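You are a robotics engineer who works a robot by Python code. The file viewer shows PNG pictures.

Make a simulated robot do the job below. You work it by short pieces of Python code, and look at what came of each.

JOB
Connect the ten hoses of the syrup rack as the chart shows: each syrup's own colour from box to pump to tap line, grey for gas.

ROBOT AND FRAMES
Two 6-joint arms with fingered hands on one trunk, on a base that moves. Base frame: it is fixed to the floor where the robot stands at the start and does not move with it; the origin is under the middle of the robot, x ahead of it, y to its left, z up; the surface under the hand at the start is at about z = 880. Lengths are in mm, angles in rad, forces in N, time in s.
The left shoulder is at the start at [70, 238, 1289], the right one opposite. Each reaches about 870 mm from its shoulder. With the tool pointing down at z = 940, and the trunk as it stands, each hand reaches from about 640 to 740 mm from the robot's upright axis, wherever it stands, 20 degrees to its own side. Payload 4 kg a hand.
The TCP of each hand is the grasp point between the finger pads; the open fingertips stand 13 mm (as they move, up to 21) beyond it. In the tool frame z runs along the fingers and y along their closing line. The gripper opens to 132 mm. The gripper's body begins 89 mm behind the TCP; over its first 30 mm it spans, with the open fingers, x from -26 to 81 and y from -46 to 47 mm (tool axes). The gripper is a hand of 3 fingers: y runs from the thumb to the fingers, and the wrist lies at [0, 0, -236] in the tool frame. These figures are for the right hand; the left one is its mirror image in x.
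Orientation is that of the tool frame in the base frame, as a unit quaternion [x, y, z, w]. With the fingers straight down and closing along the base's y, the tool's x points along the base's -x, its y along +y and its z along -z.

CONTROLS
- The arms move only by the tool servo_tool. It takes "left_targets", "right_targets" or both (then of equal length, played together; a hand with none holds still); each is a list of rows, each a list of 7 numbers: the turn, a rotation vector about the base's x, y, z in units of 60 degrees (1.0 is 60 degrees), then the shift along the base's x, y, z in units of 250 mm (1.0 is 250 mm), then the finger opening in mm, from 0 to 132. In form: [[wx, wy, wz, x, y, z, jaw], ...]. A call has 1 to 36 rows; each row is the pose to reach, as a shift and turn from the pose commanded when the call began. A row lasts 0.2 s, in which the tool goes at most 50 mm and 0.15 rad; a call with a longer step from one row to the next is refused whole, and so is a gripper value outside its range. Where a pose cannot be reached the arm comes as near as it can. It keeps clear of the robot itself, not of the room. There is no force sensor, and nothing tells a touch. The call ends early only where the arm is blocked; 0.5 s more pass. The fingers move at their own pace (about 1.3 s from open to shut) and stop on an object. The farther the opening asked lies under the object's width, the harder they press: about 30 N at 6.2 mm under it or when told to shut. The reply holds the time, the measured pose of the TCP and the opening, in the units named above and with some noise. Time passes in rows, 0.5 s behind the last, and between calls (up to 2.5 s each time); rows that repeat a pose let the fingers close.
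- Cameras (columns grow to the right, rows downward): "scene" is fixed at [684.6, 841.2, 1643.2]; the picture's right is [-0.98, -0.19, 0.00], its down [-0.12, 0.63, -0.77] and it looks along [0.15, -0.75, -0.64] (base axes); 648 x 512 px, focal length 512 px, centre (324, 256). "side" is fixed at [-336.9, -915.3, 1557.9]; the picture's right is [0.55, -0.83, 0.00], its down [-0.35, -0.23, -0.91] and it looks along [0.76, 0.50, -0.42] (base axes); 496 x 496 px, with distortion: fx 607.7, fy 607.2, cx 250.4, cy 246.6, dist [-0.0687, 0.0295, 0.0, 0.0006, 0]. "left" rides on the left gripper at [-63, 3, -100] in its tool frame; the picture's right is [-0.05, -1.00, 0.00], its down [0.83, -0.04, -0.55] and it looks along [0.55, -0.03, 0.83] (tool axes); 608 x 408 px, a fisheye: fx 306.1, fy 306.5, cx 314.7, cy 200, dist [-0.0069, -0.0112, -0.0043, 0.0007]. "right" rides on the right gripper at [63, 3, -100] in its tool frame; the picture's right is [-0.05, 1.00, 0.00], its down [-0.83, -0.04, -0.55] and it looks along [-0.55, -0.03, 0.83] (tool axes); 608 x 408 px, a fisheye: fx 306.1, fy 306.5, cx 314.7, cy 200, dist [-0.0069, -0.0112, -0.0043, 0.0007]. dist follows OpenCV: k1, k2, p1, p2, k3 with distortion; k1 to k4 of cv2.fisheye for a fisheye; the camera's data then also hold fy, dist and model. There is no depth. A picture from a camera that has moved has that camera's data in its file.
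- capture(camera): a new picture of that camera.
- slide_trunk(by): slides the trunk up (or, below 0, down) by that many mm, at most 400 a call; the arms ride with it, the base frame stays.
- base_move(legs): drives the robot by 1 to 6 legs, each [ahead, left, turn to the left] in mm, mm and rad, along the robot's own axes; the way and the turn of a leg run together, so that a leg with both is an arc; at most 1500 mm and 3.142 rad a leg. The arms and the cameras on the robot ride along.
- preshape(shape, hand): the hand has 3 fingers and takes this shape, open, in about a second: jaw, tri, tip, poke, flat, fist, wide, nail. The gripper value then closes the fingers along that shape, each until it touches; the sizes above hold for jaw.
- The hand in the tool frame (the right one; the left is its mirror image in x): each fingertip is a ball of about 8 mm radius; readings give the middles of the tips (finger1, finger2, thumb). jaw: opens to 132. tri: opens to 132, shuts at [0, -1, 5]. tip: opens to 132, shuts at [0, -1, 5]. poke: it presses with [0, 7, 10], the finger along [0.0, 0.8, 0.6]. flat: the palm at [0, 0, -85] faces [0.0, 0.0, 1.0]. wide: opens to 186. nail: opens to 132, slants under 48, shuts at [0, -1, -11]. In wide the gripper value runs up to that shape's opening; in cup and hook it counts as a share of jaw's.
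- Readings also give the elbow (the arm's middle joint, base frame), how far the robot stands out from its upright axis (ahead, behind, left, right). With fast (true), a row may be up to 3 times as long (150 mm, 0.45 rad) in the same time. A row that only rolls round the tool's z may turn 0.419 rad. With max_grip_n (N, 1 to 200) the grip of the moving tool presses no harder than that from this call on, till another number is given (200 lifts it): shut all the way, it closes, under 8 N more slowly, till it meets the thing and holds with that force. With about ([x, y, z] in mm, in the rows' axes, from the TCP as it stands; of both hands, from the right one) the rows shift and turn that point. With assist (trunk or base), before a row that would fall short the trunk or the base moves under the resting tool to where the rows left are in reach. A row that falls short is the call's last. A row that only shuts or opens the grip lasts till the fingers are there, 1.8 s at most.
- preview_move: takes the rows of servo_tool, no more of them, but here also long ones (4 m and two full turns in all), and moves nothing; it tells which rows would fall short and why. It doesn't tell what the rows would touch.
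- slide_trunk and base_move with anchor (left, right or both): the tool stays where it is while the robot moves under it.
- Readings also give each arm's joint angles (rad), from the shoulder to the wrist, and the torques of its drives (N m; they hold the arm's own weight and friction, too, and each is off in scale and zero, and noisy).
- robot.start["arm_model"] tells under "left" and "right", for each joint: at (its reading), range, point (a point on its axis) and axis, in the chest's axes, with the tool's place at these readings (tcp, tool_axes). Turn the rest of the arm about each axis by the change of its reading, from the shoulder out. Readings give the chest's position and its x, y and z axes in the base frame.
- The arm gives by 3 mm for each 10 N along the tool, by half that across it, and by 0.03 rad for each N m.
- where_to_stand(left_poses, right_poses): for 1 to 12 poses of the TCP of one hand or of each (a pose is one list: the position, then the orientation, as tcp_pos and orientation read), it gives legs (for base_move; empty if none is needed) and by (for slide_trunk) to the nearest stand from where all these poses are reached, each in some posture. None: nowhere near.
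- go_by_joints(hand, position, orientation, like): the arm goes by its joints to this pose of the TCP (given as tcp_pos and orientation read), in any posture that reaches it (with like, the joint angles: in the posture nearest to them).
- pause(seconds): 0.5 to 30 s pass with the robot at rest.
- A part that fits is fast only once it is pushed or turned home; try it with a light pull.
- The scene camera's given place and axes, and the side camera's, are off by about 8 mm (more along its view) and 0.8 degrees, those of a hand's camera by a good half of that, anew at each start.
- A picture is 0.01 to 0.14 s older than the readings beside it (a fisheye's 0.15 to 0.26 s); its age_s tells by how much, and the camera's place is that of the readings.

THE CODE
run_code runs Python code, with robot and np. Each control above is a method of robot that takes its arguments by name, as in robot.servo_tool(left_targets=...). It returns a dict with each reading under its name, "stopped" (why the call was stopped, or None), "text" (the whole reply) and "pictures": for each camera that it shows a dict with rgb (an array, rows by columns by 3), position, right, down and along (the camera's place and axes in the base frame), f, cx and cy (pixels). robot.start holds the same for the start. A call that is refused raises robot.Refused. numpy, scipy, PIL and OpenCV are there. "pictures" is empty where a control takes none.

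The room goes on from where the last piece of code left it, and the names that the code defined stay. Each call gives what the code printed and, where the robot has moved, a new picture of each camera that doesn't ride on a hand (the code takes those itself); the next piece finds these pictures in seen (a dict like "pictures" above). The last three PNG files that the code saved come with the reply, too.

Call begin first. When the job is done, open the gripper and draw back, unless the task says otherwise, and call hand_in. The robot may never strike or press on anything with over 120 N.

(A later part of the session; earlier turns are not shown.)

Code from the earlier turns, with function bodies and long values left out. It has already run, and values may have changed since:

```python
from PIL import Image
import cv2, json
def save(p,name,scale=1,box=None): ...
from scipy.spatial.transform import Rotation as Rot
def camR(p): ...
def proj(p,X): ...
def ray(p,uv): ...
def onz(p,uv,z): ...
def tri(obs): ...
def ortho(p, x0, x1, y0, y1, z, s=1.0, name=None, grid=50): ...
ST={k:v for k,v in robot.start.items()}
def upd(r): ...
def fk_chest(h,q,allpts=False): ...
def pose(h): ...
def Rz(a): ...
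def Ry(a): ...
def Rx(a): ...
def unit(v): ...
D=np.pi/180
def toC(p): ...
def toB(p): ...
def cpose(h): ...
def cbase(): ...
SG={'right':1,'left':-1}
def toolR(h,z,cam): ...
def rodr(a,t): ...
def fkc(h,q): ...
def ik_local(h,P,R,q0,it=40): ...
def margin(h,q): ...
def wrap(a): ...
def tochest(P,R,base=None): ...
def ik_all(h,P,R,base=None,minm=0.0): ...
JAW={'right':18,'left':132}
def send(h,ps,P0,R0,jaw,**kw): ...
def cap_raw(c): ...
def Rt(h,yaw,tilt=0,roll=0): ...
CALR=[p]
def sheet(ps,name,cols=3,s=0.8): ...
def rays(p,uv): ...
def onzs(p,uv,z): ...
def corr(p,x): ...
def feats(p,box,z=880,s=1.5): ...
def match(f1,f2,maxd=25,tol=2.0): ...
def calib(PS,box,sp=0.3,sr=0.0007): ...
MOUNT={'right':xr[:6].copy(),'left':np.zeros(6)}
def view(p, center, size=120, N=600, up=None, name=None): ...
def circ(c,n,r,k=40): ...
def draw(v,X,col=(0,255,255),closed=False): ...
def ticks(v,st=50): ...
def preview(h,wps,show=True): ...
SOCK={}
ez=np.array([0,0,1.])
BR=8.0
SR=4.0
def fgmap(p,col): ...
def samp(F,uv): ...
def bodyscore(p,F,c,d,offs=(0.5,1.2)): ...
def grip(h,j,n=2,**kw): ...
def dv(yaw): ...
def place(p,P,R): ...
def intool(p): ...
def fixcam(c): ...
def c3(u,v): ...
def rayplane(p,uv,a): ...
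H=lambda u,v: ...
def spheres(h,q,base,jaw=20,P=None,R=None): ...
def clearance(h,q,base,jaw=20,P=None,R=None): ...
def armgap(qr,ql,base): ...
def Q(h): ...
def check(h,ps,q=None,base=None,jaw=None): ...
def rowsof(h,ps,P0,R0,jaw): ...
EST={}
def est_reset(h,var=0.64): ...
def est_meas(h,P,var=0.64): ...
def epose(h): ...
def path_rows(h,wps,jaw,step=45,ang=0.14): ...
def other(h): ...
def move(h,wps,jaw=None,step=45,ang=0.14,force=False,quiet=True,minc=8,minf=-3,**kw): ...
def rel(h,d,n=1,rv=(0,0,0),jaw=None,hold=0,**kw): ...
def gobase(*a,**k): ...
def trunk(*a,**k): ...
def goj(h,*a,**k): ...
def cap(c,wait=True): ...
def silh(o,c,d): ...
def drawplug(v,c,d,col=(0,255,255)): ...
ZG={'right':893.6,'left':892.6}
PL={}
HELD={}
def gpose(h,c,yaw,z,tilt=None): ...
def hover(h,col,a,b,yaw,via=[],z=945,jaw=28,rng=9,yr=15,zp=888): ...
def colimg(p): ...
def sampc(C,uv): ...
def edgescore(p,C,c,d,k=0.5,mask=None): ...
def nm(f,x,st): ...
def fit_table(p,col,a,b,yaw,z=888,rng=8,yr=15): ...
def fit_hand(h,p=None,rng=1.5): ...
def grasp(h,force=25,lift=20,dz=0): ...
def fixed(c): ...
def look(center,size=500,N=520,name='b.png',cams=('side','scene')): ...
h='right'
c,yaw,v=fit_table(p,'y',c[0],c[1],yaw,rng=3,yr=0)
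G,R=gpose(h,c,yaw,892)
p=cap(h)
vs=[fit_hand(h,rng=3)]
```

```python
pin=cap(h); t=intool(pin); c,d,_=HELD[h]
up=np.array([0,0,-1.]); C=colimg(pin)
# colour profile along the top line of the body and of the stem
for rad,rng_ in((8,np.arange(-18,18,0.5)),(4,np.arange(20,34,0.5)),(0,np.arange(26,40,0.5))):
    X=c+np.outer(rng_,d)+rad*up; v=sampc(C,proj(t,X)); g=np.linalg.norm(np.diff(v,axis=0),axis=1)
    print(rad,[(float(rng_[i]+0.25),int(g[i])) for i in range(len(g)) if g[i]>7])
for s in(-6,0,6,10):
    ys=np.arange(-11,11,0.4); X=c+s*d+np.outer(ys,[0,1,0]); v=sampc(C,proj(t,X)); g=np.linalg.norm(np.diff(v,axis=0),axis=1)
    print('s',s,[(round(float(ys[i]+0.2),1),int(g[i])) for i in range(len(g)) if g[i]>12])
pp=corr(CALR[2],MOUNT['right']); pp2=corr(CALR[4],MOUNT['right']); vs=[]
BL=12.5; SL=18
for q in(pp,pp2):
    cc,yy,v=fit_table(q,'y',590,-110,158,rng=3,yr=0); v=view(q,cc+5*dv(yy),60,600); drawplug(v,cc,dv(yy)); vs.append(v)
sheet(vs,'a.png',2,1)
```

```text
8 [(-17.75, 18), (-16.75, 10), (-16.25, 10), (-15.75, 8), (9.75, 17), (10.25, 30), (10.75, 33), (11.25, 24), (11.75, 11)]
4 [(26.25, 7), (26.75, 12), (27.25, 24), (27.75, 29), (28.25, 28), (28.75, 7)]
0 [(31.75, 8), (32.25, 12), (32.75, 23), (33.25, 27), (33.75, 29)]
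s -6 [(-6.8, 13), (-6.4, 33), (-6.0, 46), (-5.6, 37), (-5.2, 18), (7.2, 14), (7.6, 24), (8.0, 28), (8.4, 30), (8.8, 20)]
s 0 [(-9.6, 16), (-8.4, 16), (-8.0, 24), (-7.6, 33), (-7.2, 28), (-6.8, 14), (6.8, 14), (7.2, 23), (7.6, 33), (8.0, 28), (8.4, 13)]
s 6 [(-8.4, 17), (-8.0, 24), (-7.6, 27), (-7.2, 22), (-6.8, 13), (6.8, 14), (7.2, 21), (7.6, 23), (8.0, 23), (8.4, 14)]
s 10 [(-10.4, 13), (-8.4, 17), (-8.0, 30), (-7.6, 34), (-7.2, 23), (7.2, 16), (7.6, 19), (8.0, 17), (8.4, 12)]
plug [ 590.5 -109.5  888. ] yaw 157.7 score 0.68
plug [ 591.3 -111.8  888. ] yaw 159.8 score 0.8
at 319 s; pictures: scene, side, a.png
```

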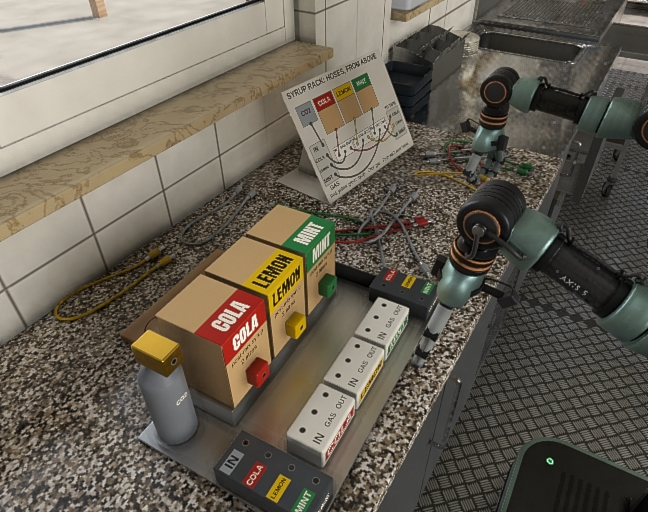

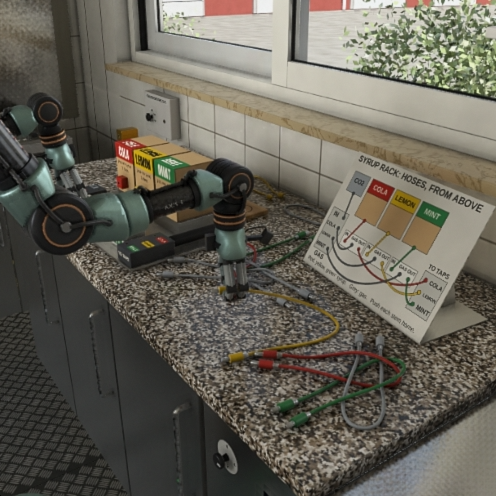

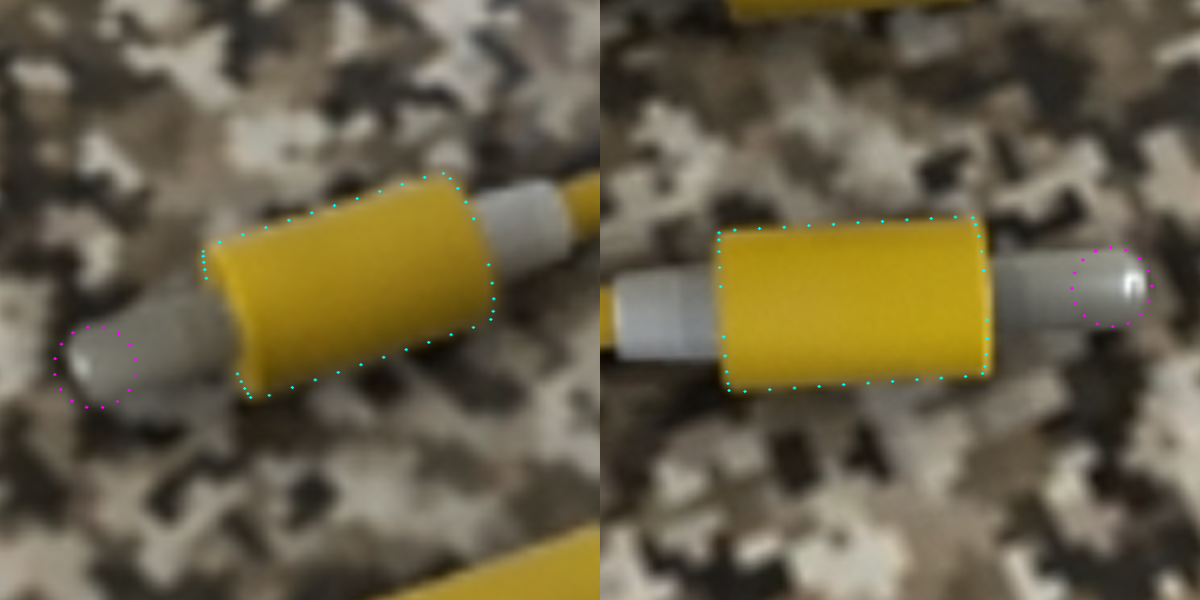

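```python
BL=13.0; SL=17.0
def feats_hand(o,c,d):
    w=o-c; wp=w-d*(w@d); L=np.linalg.norm(wp); e1=wp/L; e2=np.cross(d,e1); a0=np.arccos(min(BR/L,0.99)); P=[];N=[];W=[]
    for sg in(1,-1):
        n=np.cos(a0)*e1+sg*np.sin(a0)*e2
        for s in np.linspace(-2,BL-1.5,7): P.append(c+s*d+7.85*n); N.append(n); W.append(1)
        for s in np.linspace(BL+7.5,BL+SL-4,4): P.append(c+s*d+SR*sg*e2); N.append(sg*e2); W.append(1)
    for sg in(1,-1):
        for a in np.linspace(-1.15,1.15,11):
            n=np.cos(a)*e1+np.sin(a)*e2; X=c+sg*(BL-0.3)*d+7.7*n; t=np.cross(d,n); m=unit(np.cross(t,X-o))
            if m@(sg*d)<0: m=-m
            P.append(X); N.append(m); W.append(1 if sg>0 else 0.6)
    T=c+(BL+SL-SR)*d; v=unit(T-o); f=unit(d-v*(v@d)); g=np.cross(v,f)
    for a in np.linspace(-1.1,1.1,7):
        n=np.cos(a)*f+np.sin(a)*g; P.append(T+SR*n); N.append(n); W.append(0.8)
    return np.array(P),np.array(N),np.array(W)
def dots(v,X,col=(0,255,255)):
    for u in proj(v,X): cv2.circle(v['rgb'],tuple(np.round(u*16).astype(int)),16,col,-1,cv2.LINE_AA,4)
def fit_hand(h,p=None,rng=1.5,N=420):
    p=cap(h) if p is None else p; t=intool(p); C=colimg(p); c0,d0,col=HELD[h]; o=t['position']
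    up=unit(np.cross(d0,[0,1,0])); sd=np.cross(up,d0)
    def mk(x): return c0+x[0]*d0+x[1]*sd, unit(d0+np.tan(x[2]*D)*sd)
    def f(x):
        c,d=mk(x); X,Nn,W=feats_hand(o,c,d); e=np.linalg.norm(sampc(C,proj(t,X+0.35*Nn))-sampc(C,proj(t,X-0.35*Nn)),axis=1)
        return -(W*e/(e+25)).sum()/W.sum()+0.0015*x[0]**2+0.0001*x[2]**2
    G=[(i,j,k) for i in np.arange(-rng,rng+.1,0.75) for j in np.arange(-rng,rng+.1,0.5) for k in(-4,-2,0,2,4)]
    x,s=nm(f,min(G,key=f),[.4,.4,1.5]); c,d=mk(x); HELD[h]=(c,d,col)
    v=view(t,c+5*d,50,N,up=d); dots(v,feats_hand(o,c,d)[0])
    print(h,'held c',c,'d',np.round(d,3).tolist(),'shift',x,'score',round(s,2),'y',[t[1] for t in ST[h+'_fingertips']]); return v
v1=fit_hand(h,pin,rng=3)
SHAPE={'right':'nail','left':'jaw'}
def spheres(h,q,base,jaw=20,P=None,R=None):
    Pc,Rc,pts,axs=fkc(h,q); Rb=Rz(base[2]); o=np.array([base[0],base[1],base[3]])+Rb@np.array([3.5,0,0])
    pts=pts@Rb.T+o
    if P is None: P=Rb@Pc+o; R=Rb@Rc
    S,E,W=pts[1],pts[2],pts[4]; L=[]
    for t in np.linspace(0,1,6): L.append((S+(E-S)*t,80 if t in(0,1) else 62,'upper'))
    for t in np.linspace(0.2,1,6): L.append((E+(W-E)*t,62 if t<0.5 or t==1 else 45,'fore'))
    for z,r in((-190,45),(-150,38)): L.append((P+R@np.array([0,0,z]),r,'hand'))
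    s=SG[h]
    for y in(-21,21): L.append((P+R@np.array([0,y,-114]),27,'finger'))
    L.append((P+R@np.array([66*s,3,-100]),20,'cam')); L.append((P+R@np.array([-25*s,0,-140]),20,'hand'))
    jaw=max(jaw,10); w=jaw/2+8; nail=ST[h+'_shape']=='nail' and jaw<48
    for x,sy in((12,1),(-12,1),(0,-1)):
        for y,z,r in(((w,-11.5,8.7),(w+22,-14,9.5),(w+30,-28,10),(max(50,w+33),-42,11),(38,-70,11)) if nail else ((w,4.5,9.5),(w+20*(1-jaw/200),-9-jaw/14,10),(max(50,w+5),-40,11),(max(38,w*0.6),-70,11))):
            L.append((P+R@np.array([x,sy*y,z]),r,'finger'))
    return L
TILT=2.5; OFF=9.0; ZG={'right':877.2,'left':877.2}
def gpose(h,c,yaw,z,tilt=None):
    R=Rt(h,yaw,TILT if tilt is None else tilt); G=c-OFF*dv(yaw)+11*R[:,2]; G[2]=z; return G,R
def hover(h,col,a,b,yaw,via=[],z=930,jaw=28,rng=9,yr=15,zp=888):
    G,R=gpose(h,np.array([a,b,zp]),yaw,z); move(h,via+[(G,R)],jaw=jaw)
    p=cap(h); c,yaw,v=fit_table(p,col,a,b,yaw,z=zp,rng=rng,yr=yr); PL[h]=(c,yaw,col); return v
def grasp(h,force=15,lift=20,press=2.0):
    c,yaw,col=PL[h]; vs=[]
    G,R=gpose(h,c,yaw,897); move(h,[(G,R)],step=20)
    p=cap(h); c,yaw,v=fit_table(p,col,c[0],c[1],yaw,z=c[2],rng=3,yr=0); vs.append(v)
    G,R=gpose(h,c,yaw,ZG[h]+5); move(h,[(G,R)],step=7)
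    p=cap(h); rel(h,[0,0,ZG[h]-press-EST[h][0][2]],2); p=cap(h)
    P,R=p['tcp']; zm=p['meas'][2]; P[2]=ZG[h]+0.3; p=place(p,P,R)
    c,yaw,v=fit_table(p,col,c[0],c[1],yaw,z=c[2],rng=0,yr=0); vs.append(v)
    HELD[h]=(R.T@(c-P),R.T@dv(yaw),col); print('meas z',zm,'c_t',HELD[h][0])
    grip(h,0,max_grip_n=5)
    rel(h,[0,0,lift],3); grip(h,0,max_grip_n=force)
    v=fit_hand(h,rng=2.25)
    return np.hstack([np.vstack([cv2.resize(x['rgb'],(210,210),interpolation=cv2.INTER_AREA) for x in vs]),v['rgb']])
def putdown(h,a,b,yaw,via=[]):
    G,R=gpose(h,np.array([a,b,888.]),yaw,890); move(h,via+[(G,R)],step=25,ang=0.1)
    rel(h,[0,0,ZG[h]+1.5-EST[h][0][2]],3); grip(h,28); rel(h,[0,0,60],3); HELD.pop(h,None)
putdown(h,588,-125,162)
move(h,[([600,-100,1000],Rt(h,180,0))],jaw=132)
gobase(100,330,0)
move(h,[([670,80,1000],Rt(h,-90,0)),([690,70,1010],Rt(h,0,0))])
p=cap(h); ortho(p,540,940,-200,260,886,2.4,'a.png'); sheet([v1],'b.png',1,1)
```

```text
right held c [-12.   -1.  -10.8] d [-0.998, -0.061, 0.0] shift [-0.   0.1 -0.8] score 0.56 y [9.4, 12.4, -13.6]
right gap 28.7 [[11.7, 21.3, -11.2], [-11.4, 23.3, -11.4], [-0.7, -22.2, -11.8]]
base [101.4 334.8] -0.001 1490
at 334 s; pictures: scene, side, a.png, b.png
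```

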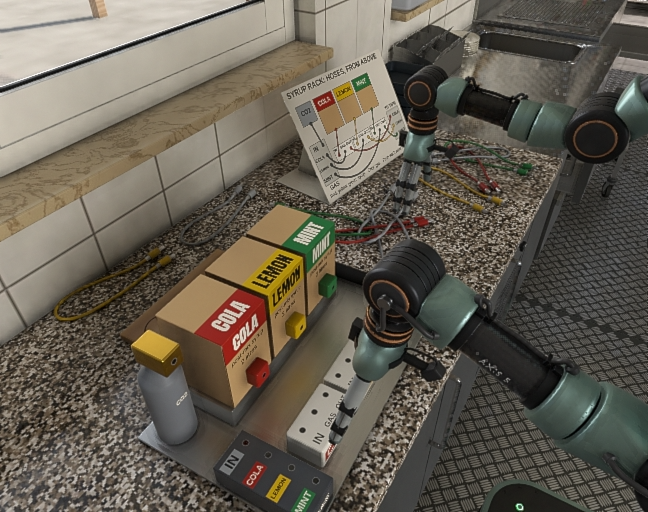

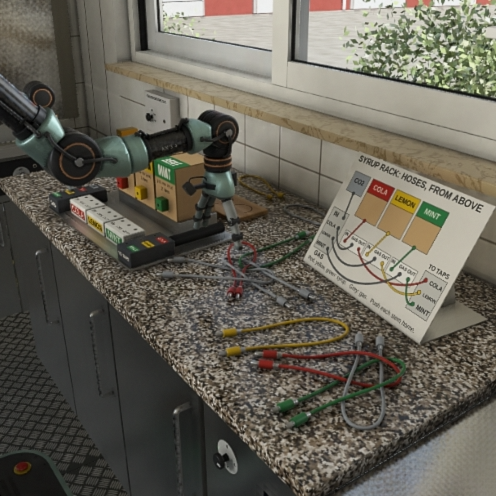

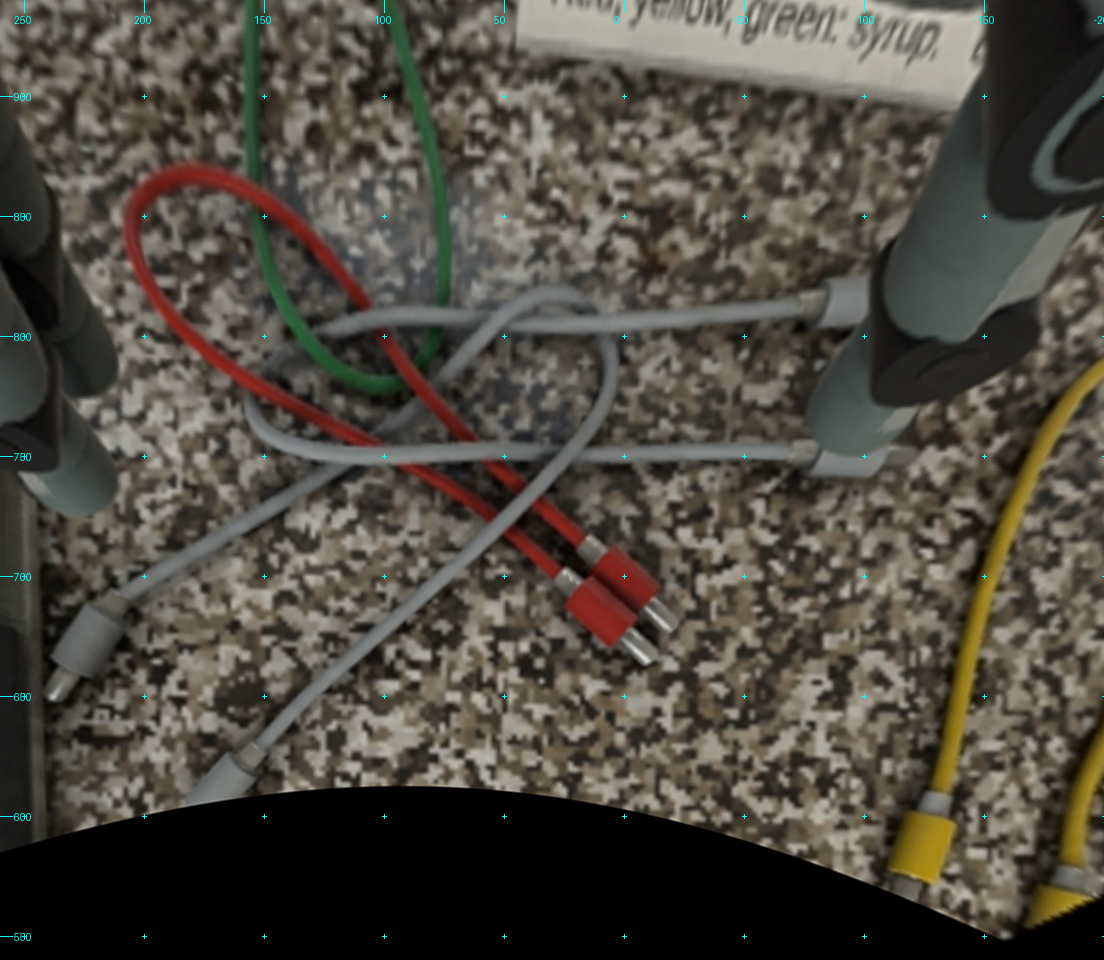

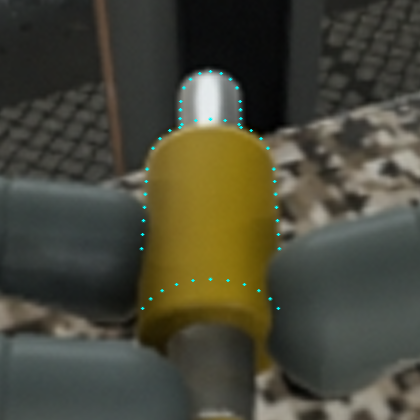

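```python
def fit_hand(h,p=None,rng=1.5,N=420):
    p=cap(h) if p is None else p; t=intool(p); C=colimg(p); c0,d0,col=HELD[h]; o=t['position']
    up=unit(np.cross(d0,[0,1,0])); up=up*np.sign(-up[2]); sd=np.cross(up,d0); s0=-c0[0]/d0[0]; piv=c0+s0*d0
    def mk(x):
        d=unit(d0+np.tan(x[2]*D)*sd+np.tan(x[3]*D)*up); return piv+x[1]*sd+(x[0]-s0)*d, d
    def f(x,k=0.35):
        c,d=mk(x); X,Nn,W=feats_hand(o,c,d); e=np.linalg.norm(sampc(C,proj(t,X+k*Nn))-sampc(C,proj(t,X-k*Nn)),axis=1)
        return -(W*e/(e+25)).sum()/W.sum()+0.001*x[0]**2+0.0001*x[2]**2+0.0002*x[3]**2
    G=[(0,j,k,0) for j in np.arange(-rng,rng+.1,0.5) for k in(-6,-4,-2,0,2,4,6)]; x=min(G,key=f)
    G=[(i,x[1],x[2],m) for i in np.arange(-rng-1,rng+1.1,0.5) for m in np.arange(-8,8.1,1.5)]
    x,s=max([nm(f,g,[.4,.4,1.5,1.5]) for g in sorted(G,key=f)[:3]],key=lambda r:r[1]); c,d=mk(x); HELD[h]=(c,d,col)
    v=view(t,c+5*d,50,N,up=d); dots(v,feats_hand(o,c,d)[0])
    print(h,'held c',c,'yaw %.1f pitch %.1f'%(np.arcsin(d[1])/D,np.arcsin(d[2])/D),'shift',x,'score',round(s,2),'y',[t[1] for t in ST[h+'_fingertips']]); return v
def grasp(h,force=18,lift=20,press=2.0):
    c,yaw,col=PL[h]; vs=[]
    G,R=gpose(h,c,yaw,897); move(h,[(G,R)],step=20)
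    p=cap(h); c,yaw,v=fit_table(p,col,c[0],c[1],yaw,z=c[2],rng=3,yr=0); vs.append(v)
    G,R=gpose(h,c,yaw,ZG[h]+5); move(h,[(G,R)],step=7)
    p=cap(h); rel(h,[0,0,ZG[h]-press-EST[h][0][2]],2); p=cap(h)
    P,R=p['tcp']; zm=p['meas'][2]; P[2]=ZG[h]+0.3; p=place(p,P,R)
    c,yaw,v=fit_table(p,col,c[0],c[1],yaw,z=c[2],rng=0,yr=0); vs.append(v)
    HELD[h]=(R.T@(c-P),R.T@dv(yaw),col); print('meas z',round(zm,1),'c_t',HELD[h][0])
    grip(h,0,max_grip_n=5); rel(h,[0,0,press+1.5],1); grip(h,0,max_grip_n=force)
    rel(h,[0,0,lift],3)
    v=fit_hand(h,rng=2)
    return np.hstack([np.vstack([cv2.resize(x['rgb'],(210,210),interpolation=cv2.INTER_AREA) for x in vs]),v['rgb']])
def grip(h,j,n=2,**kw):
    JAW[h]=j; r=upd(robot.servo_tool(**{h+'_targets':[[0,0,0,0,0,0,j]]*n},**kw)); return r
HELD[h]=(np.array([-10.,-1,-10.8]),np.array([-1.,-0.05,0]),'y'); v1=fit_hand(h,pin)
gobase(100,420,0)
v=hover(h,'e',610,168,135,via=[([640,160,990],Rt(h,-90)),([630,160,990],Rt(h,180))]); sheet([v,cv2.resize(v1['rgb'],(350,350))],'a.png',2,1)
```

```text
right held c [ -9.8  -1.1 -11.4] yaw -2.6 pitch -3.6 shift [-0.1 -0.1  0.3  3.6] score 0.6 y [74.9, 74.3, -75.2]
base [103.4 424.2] -0.005 1491
plug [611.2 166.7 888. ] yaw 137.9 score 0.59
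at 344 s; pictures: scene, side, a.png
```

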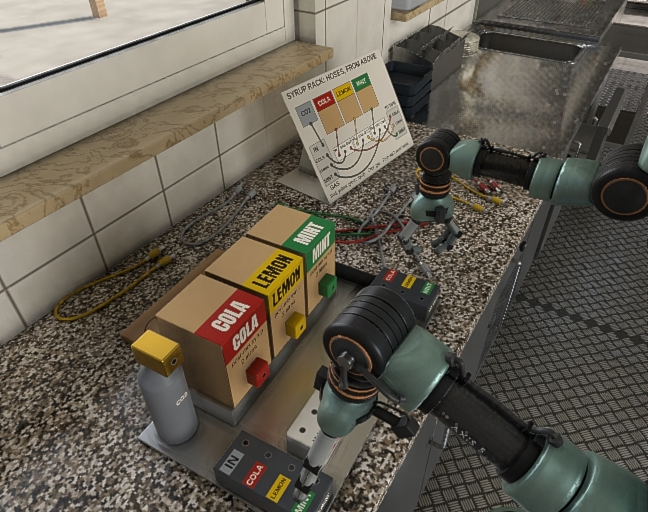

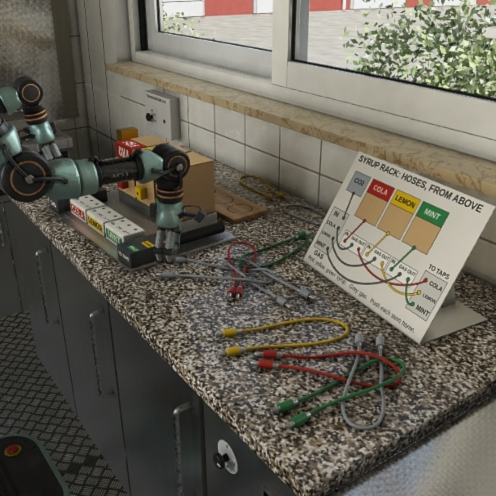

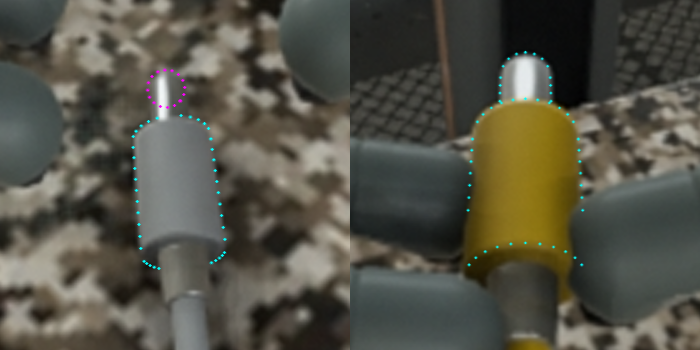

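```python
Image.fromarray(grasp(h)).save('a.png')
move(h,[([660,110,1000],Rt(h,160,0)),([690,80,1130],Rt(h,180,-35))],step=20,ang=0.08)
v=fit_hand(h); sheet([v],'c.png',1,1)
look([740,40,980],520)
```

```text
plug [612.  166.9 888. ] yaw 137.9 score 0.63
plug [612.6 166.3 888. ] yaw 136.8 score 0.66
meas z 877.5 c_t [ -8.2  -0.1 -10.2]
right held c [ -8.2  -1.7 -10.3] yaw -4.7 pitch 1.7 shift [ 0.  -1.1 -3.6  0.8] score 0.39 y [9.2, 11.5, -14.7]
right held c [ -7.1  -1.8 -11.3] yaw -4.8 pitch -6.0 shift [-1.  -0.2 -0.1  7.6] score 0.34 y [9.2, 11.5, -14.7]
at 358 s; pictures: scene, side, a.png, c.png, b.png
```

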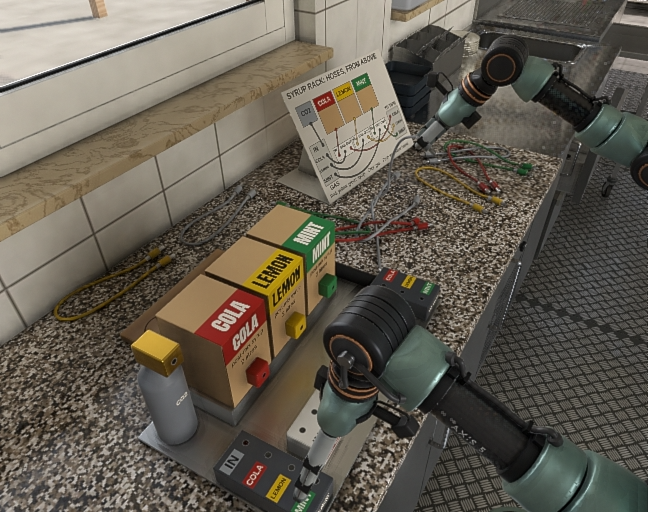

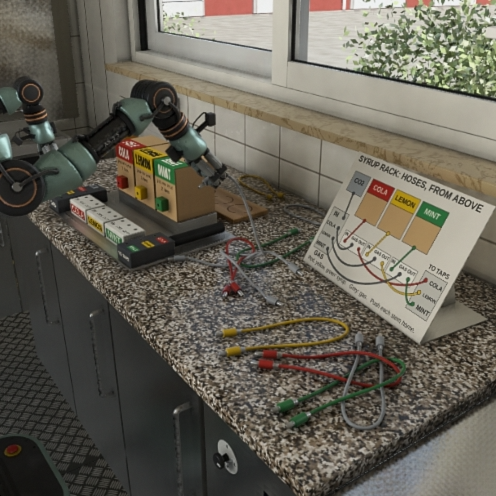

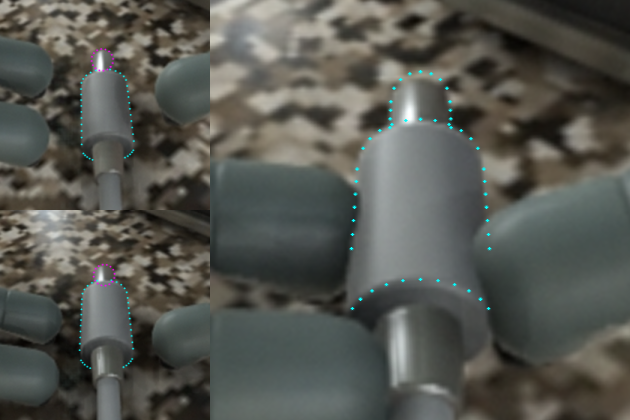

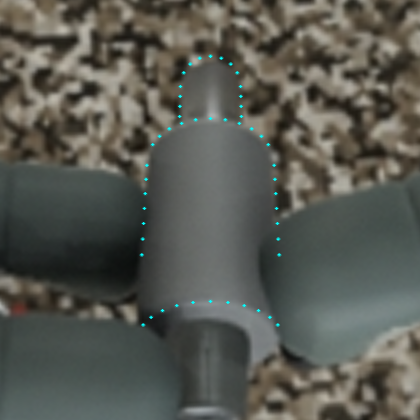

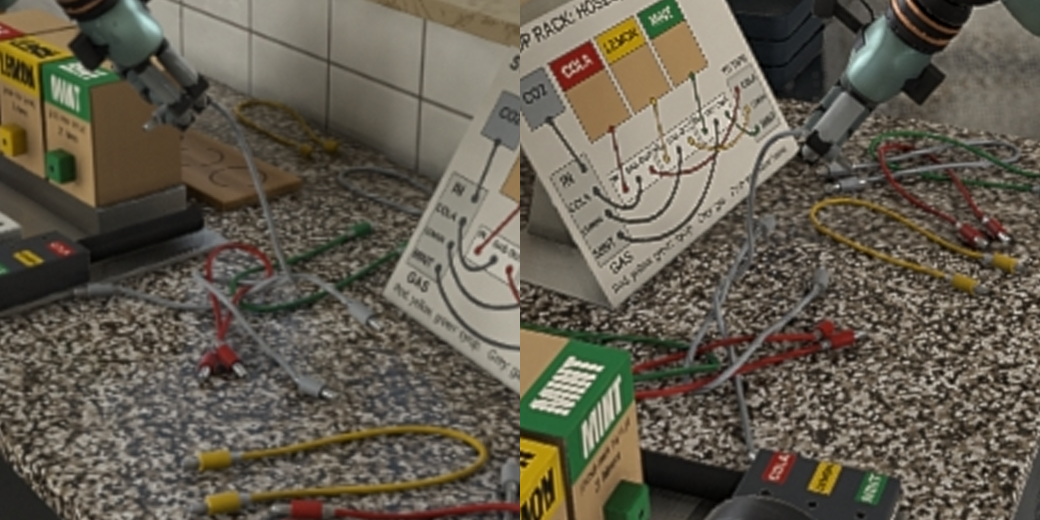

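```python
z1=[np.sin(45*D),0,-np.cos(45*D)]
move(h,[([720,50,1140],toolR(h,z1,[0,1,0])),([760,70,1160],toolR(h,z1,[-1,0,0])),([760,90,1230],Rt(h,0,65))],step=15,ang=0.12,quiet=False)
v=fit_hand(h); sheet([v],'c.png',1,1)
look([740,60,1040],560)
```

```text
right at [ 758.    91.5 1229.6] err [-2.   1.5 -0.4] 0.003 gap 6.3 q [0.19, 0.37, 0.0, 1.92, 0.27, -0.95, -1.42] [(255.2, 'boxes', 'cam'), (233.0, 'boxes', 'finger')]
right held c [ -7.7  -1.4 -11.2] yaw -4.3 pitch -4.9 shift [ 0.5  0.3  0.5 -1.1] score 0.38 y [9.4, 10.7, -13.9]
at 368 s; pictures: scene, side, c.png, b.png
```

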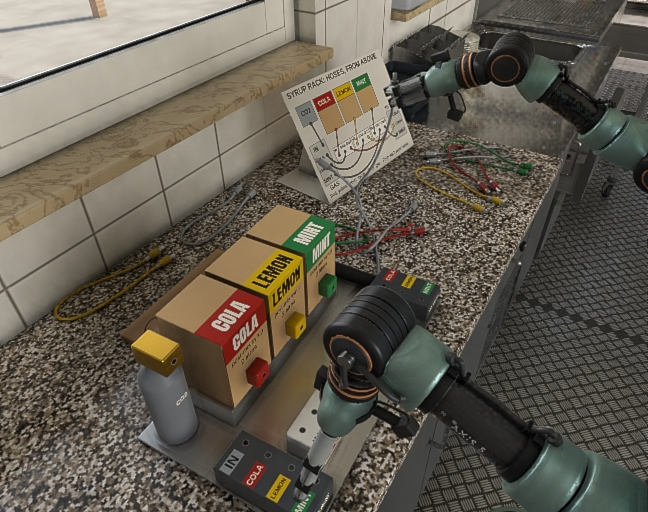

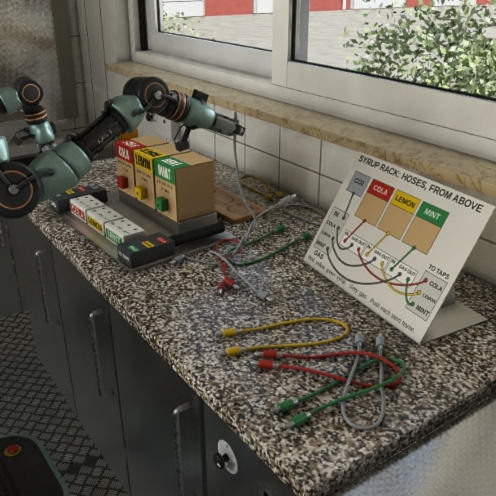

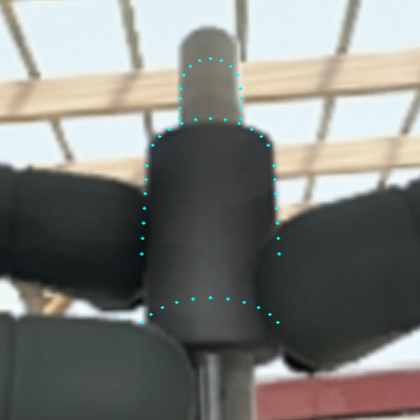

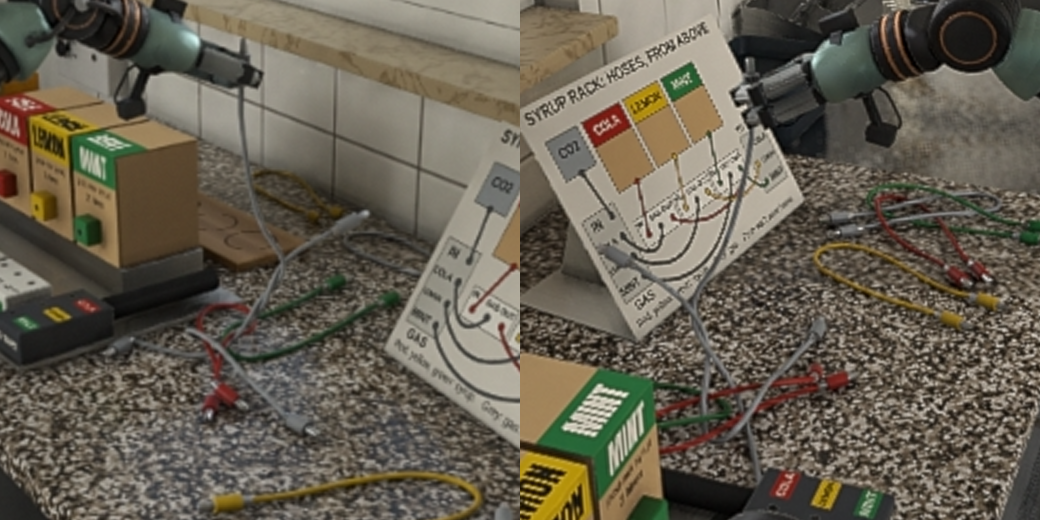

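```python
def views2(center,size,N=520):
    return [view(fixed(c),np.array(center,float),size,N,up=[0,0,1]) for c in('side','scene')]
V=views2([740,60,1040],560)
for nm_,a,b in [('Bfar plug',(352,221),(620-520,256)),('hook',(281,262),(694-520,305)),('A plug2',(120,347),(757-520,478)),('Bnear',(296,422),(816-520,329)),('cross',(240,335),(735-520,410))]:
    print(nm_,tri([(V[0],np.array(a,float)),(V[1],np.array(b,float))]))
c,d,col=HELD[h]; HELD[h]=(c+[0,0,-2],unit([-np.cos(22*D),-0.05,-np.sin(22*D)]),col)
v=fit_hand(h); sheet([v],'c.png',1,1)
```

```text
Bfar plug (array([ 908.6,  108.4, 1034.2]), [array([ 0.3, -0.4]), array([0.3, 0.5])])
hook (array([ 814.4,  121.1, 1000.4]), [array([ 0.5, -0.5]), array([0.4, 0.6])])
A plug2 (array([679.4, 245.2, 890.3]), [array([ 9.5, -7.8]), array([10.5, 10.6])])
Bnear (array([726. , -31.9, 892.4]), [array([ 3.8, -3.7]), array([3.1, 3.5])])
cross (array([764.6, 147.1, 902.6]), [array([-6.1,  5.8]), array([-5.9, -7. ])])
right held c [ -5.5  -1.1 -12.1] yaw -5.1 pitch -19.7 shift [-2.4  0.4 -2.3 -2.2] score 0.41 y [9.4, 10.7, -13.9]
at 368 s; pictures: scene, side, c.png
```

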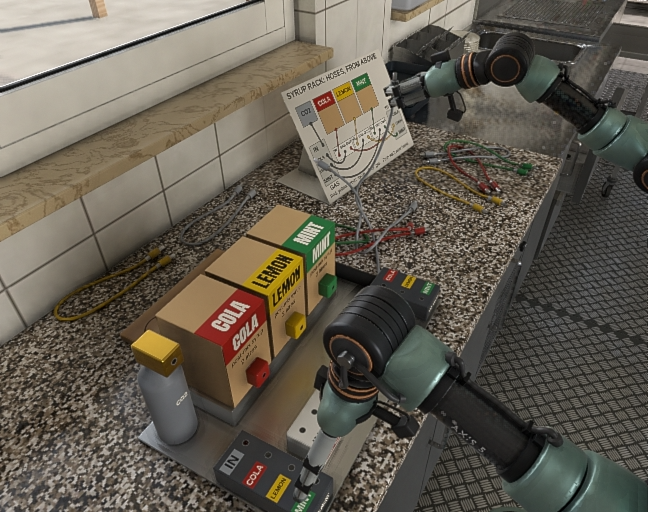

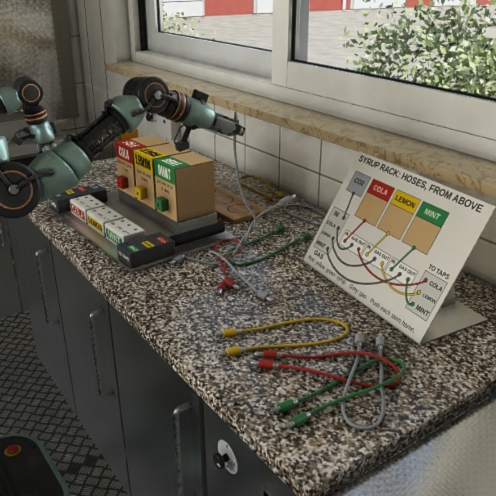

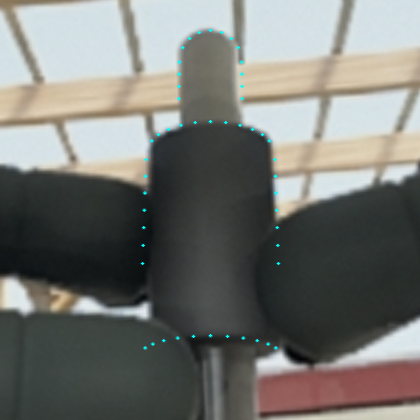

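```python
grip(h,0,max_grip_n=25)
move(h,[([780,90,1270],Rt(h,0,85)),([800,90,1350],Rt(h,0,90))],step=12,ang=0.08,quiet=False)
v=fit_hand(h); sheet([v],'c.png',1,1)
V=views2([760,80,1100],640); sheet(V,'b.png',2,1)
```

```text
right at [ 799.8   91.2 1351.4] err [-0.2  1.2  1.4] 0.007 gap 5.5 q [0.27, 0.36, 0.0, 1.88, 0.18, -0.57, -1.39] [(272.8, 'boxes', 'cam'), (251.5, 'boxes', 'finger')]
right held c [ -5.1  -1.9 -11.9] yaw -2.8 pitch -20.0 shift [-0.3 -1.1  2.4  0.3] score 0.43 y [9.4, 10.7, -13.9]
at 373 s; pictures: scene, side, c.png, b.png
```

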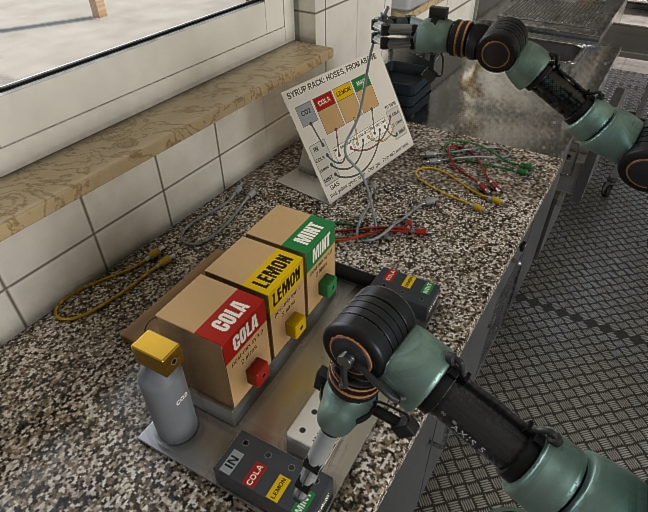

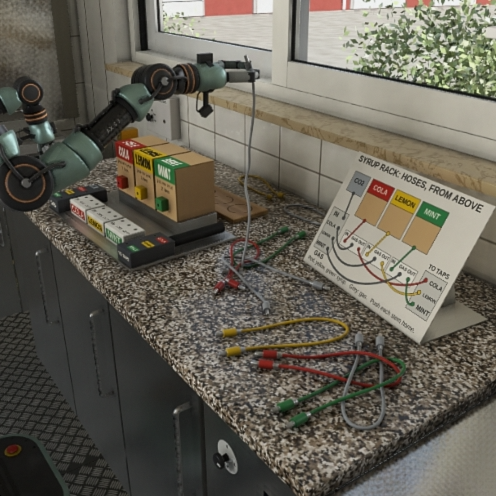

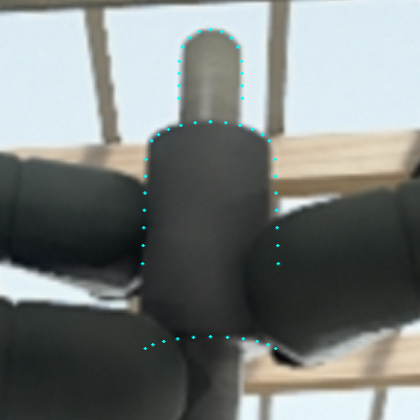

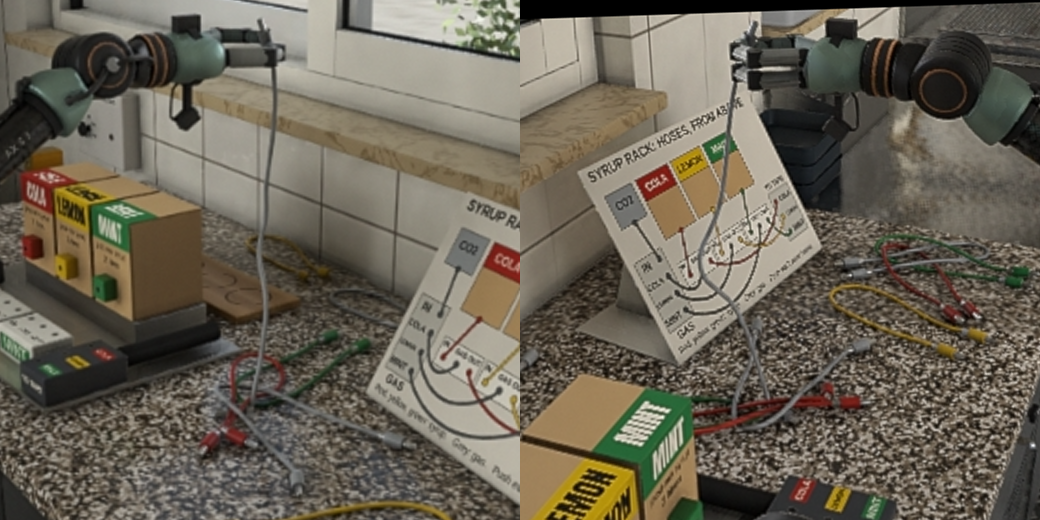

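```python
P,R=epose(h); vs=[]
for c in('side','scene'):
    v=view(fixed(c),P+R@np.array([0,0,-110]),300,600,up=[0,0,1])
    for z in range(0,-241,-20): dots(v,[P+R@np.array([x,0,z]) for x in(-60,-40,0,40,80)],(0,255,255) if z%100 else (255,0,0))
    vs.append(v)
sheet(vs,'a.png',2,1)
move(h,[([790,100,1470],Rt(h,0,90))],step=12,ang=0.08,quiet=False)
upd(robot.pause(seconds=1.5))
V=views2([760,80,1100],640); sheet(V,'b.png',2,1)
```

```text
right at [ 789.7  100.  1469.6] err [-0.3  0.  -0.4] 0.002 gap 5.4 q [0.48, 0.38, 0.0, 2.02, 0.22, -0.91, -1.37] [(301.5, 'counter', 'upper'), (328.7, 'boxes', 'finger')]
at 379 s; pictures: scene, side, a.png, b.png
```

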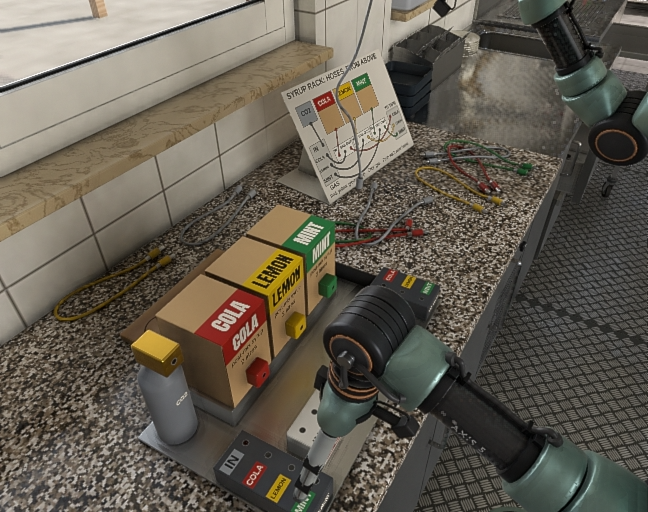

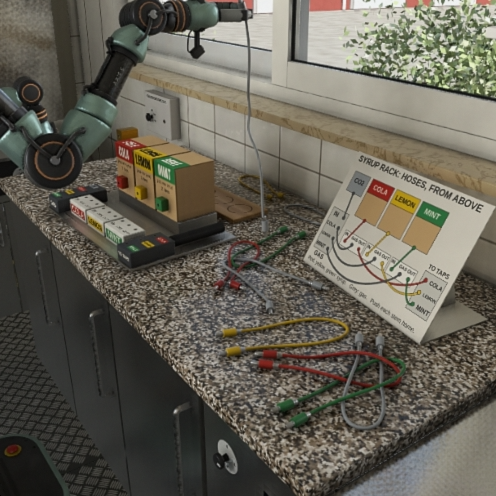

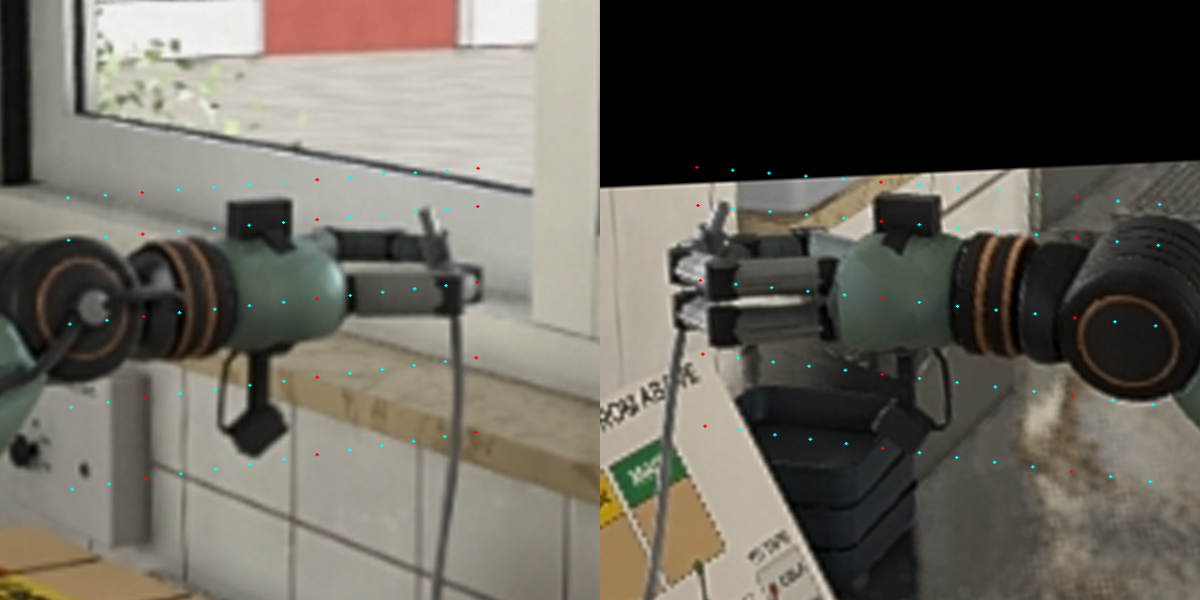

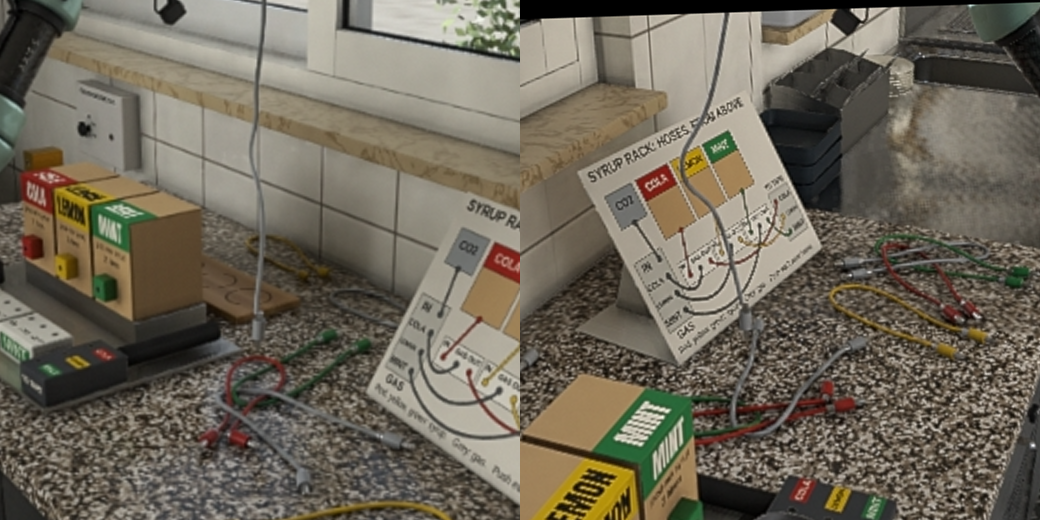

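```python
_sph0=spheres
def spheres(h,q,base,jaw=20,P=None,R=None):
    L=_sph0(h,q,base,jaw,P,R)
    if P is None:
        Pc,Rc,_,_=fkc(h,q); Rb=Rz(base[2]); P=Rb@Pc+np.array([base[0],base[1],base[3]])+Rb@np.array([3.5,0,0]); R=Rb@Rc
    for y in(-12,12):
        for z in(-113,-132): L.append((P+R@np.array([-40*SG[h],y,z]),9,'finger'))
    return L
def Rh(h,yaw,pitch=0):
    # fingers point horizontally toward yaw, dipped by pitch; camera on top
    return toolR(h,dv(yaw)*np.cos(pitch*D)-ez*np.sin(pitch*D),ez)
def tryplan(h,wps,base=None,q=None,start=None):
    ps=path_rows(h,wps,20) if start is None else None
    if start is not None:
        ps=[]; Pa,Ra=start
        for P,R in wps:
            P=np.asarray(P,float); rv=Rot.from_matrix(R@Ra.T).as_rotvec(); n=max(1,int(np.ceil(max(np.linalg.norm(P-Pa)/45,np.linalg.norm(rv)/0.14))))
            ps+=[(Pa+(P-Pa)*i/n,Rot.from_rotvec(rv*i/n).as_matrix()@Ra) for i in range(1,n+1)]; Pa,Ra=P,R
    mm,j,q,cl=check(h,ps,q,base); print(h,'margin',round(mm,2),'jump',round(j,2),np.round(q,2).tolist(),cl); return q
def sols(h,P,R,base):
    for q in ik_all(h,P,R,np.array(base,float)): print(h,np.round(q,2).tolist(),round(margin(h,q),2),clearance(h,q,np.array(base,float),16,np.array(P,float),R))
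print(cbase(),epose('left')[0],np.round(Q('left'),2).tolist())
sols('left',[600,200,1010],Rh('left',-35,10),[50,150,0,1490])
sols('right',[620,130,1470],Rt('right',40,90),[50,150,0,1490])
print('gI'); sols('left',SOCK['gI']+[0,0,22],Rh('left',-55,5),[120,640,0,1490])
print('cI'); sols('right',SOCK['cI']+[0,0,22],Rh('right',33,5),[50,800,0,1490])
print('cO'); sols('left',SOCK['cO']+[0,0,22],Rh('left',33,5),[50,200,0,1490])
print('CO2'); sols('right',SOCK['CO2']-[22,0,11],Rt('right',2,3),[150,980,0,1490])
print('bC'); sols('left',SOCK['bC']-[22,0,11],Rt('left',2,3),[120,380,0,1490])
```

```text
[ 103.5  423.7   -0.  1490.8] [ 542.2  697.9 1020. ] [-0.04, 0.19, 0.0, 1.96, 0.19, -1.74, -1.5]
left [-0.11, -0.13, 0.0, 1.38, 1.56, -0.58, -0.27] 0.27 [(86.2, 'taps', 'hand'), (62.1, 'taps', 'finger')]
left [-0.11, -0.13, 0.0, 1.38, -1.58, 0.58, 2.87] 0.13 [(86.2, 'taps', 'hand'), (62.1, 'taps', 'finger')]
gI
left [0.33, 0.05, 0.0, 0.53, 1.94, -1.1, -0.75] 0.45 [(29.3, 'counter', 'fore'), (0.2, 'gas', 'finger')]
left [0.33, 0.05, 0.0, 0.53, -1.2, 1.1, 2.39] 0.45 [(29.3, 'counter', 'fore'), (0.2, 'gas', 'finger')]
cI
right [0.07, 0.06, 0.0, 0.92, 2.21, -0.76, -0.79] 0.46 [(42.8, 'counter', 'hand'), (1.8, 'pumps', 'finger')]
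right [0.07, 0.06, 0.0, 0.92, -0.93, 0.76, 2.36] 0.46 [(42.8, 'counter', 'hand'), (1.8, 'pumps', 'finger')]
cO
left [0.07, 0.04, 0.0, 0.92, -2.17, -0.71, -2.31] 0.44 [(42.8, 'counter', 'hand'), (0.2, 'pumps', 'finger')]
left [0.07, 0.04, 0.0, 0.92, 0.97, 0.71, 0.83] 0.44 [(42.8, 'counter', 'hand'), (0.2, 'pumps', 'finger')]
CO2
right [0.59, 0.03, 0.0, 1.27, 0.03, -1.81, -1.61] 0.2 [(82.2, 'co2', 'hand'), (-5.2, 'co2', 'finger')]
bC
left [0.46, 0.02, 0.0, 1.13, 0.01, -1.54, -1.54] 0.42 [(18.5, 'boxes', 'hand'), (-2.2, 'spouts', 'finger')]
at 379 s; pictures: none, as the robot has not moved
```

```python
for ba in(0,60):
  for yaw in(60,80):
    print(ba,yaw); sols('right',[620,150,1470],Rt('right',yaw,90),[ba,150,0,1490])
sols('left',[620,150,1000],Rh('left',-55,10),[30,150,0,1490])
```

```text
0 60
right [0.61, -0.12, 0.0, 1.84, 1.04, -1.27, -2.21] 0.28 [(333.3, 'counter', 'upper'), (440.9, 'boxes', 'finger')]
right [0.61, -0.12, 0.0, 1.84, -2.1, 1.27, 0.93] 0.28 [(333.3, 'counter', 'upper'), (440.9, 'boxes', 'finger')]
0 80
right [0.79, -0.01, 0.0, 1.48, 1.45, -1.44, -2.43] 0.39 [(353.3, 'counter', 'upper'), (443.3, 'boxes', 'finger')]
right [0.79, -0.01, 0.0, 1.48, -1.69, 1.44, 0.72] 0.39 [(353.3, 'counter', 'upper'), (443.3, 'boxes', 'finger')]
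60 60
right [0.48, -0.17, 0.0, 2.08, 0.99, -1.36, -2.13] 0.24 [(301.4, 'counter', 'upper'), (440.9, 'boxes', 'finger')]
right [0.48, -0.17, 0.0, 2.08, -2.16, 1.36, 1.01] 0.24 [(301.4, 'counter', 'upper'), (440.9, 'boxes', 'finger')]
60 80
right [0.65, -0.01, 0.0, 1.77, 1.43, -1.46, -2.29] 0.39 [(312.1, 'counter', 'upper'), (443.3, 'boxes', 'finger')]
right [0.65, -0.01, 0.0, 1.77, -1.71, 1.46, 0.85] 0.39 [(312.1, 'counter', 'upper'), (443.3, 'boxes', 'finger')]
left [0.24, -0.09, 0.0, 0.94, 1.57, -0.89, -0.36] 0.31 [(52.5, 'taps', 'hand'), (42.7, 'taps', 'finger')]
left [0.24, -0.09, 0.0, 0.94, -1.58, 0.89, 2.78] 0.22 [(52.5, 'taps', 'hand'), (42.7, 'taps', 'finger')]
at 379 s; pictures: none, as the robot has not moved
```

```python
move('right',[([660,150,1480],Rt('right',70,90))],step=15,ang=0.08,quiet=False)
h='left'
move(h,[([520,700,1040],Rt(h,90,0)),([520,690,1040],Rt(h,180,-10)),([560,560,1080],Rh(h,-40,35)),([560,540,1080],Rh(h,-55,10))],jaw=60,quiet=False)
upd(robot.preshape(shape='nail',hand=h)); grip(h,44,3)
gobase(40,150,0,anchor='right')
print(cpose('right')[0],cpose('left')[0])
upd(robot.pause(seconds=3))
p=cap('left'); save(p,'a.png',1.5); V=views2([620,150,1050],400); sheet(V,'b.png',2,1)
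```

```text
right at [ 660.7  150.8 1482.3] err [0.7 0.8 2.3] 0.006 gap 5.4 q [0.53, 0.86, 0.0, 1.64, 2.24, -1.23, -2.53] [(318.9, 'counter', 'upper'), (416.4, 'boxes', 'finger')]
left at [ 558.   539.7 1080.8] err [-2.  -0.3  0.8] 0.005 gap 59.8 q [-0.29, 0.26, 0.0, 1.75, 1.69, -0.9, -0.0] [(147.5, 'gas', 'hand'), (78.7, 'gas', 'finger')]
base [ 34.3 152.6] -0.005 1491
[ 658.9  156.3 1481.4] [ 493.6  274.7 1080.2]
at 409 s; pictures: scene, side, a.png, b.png
```

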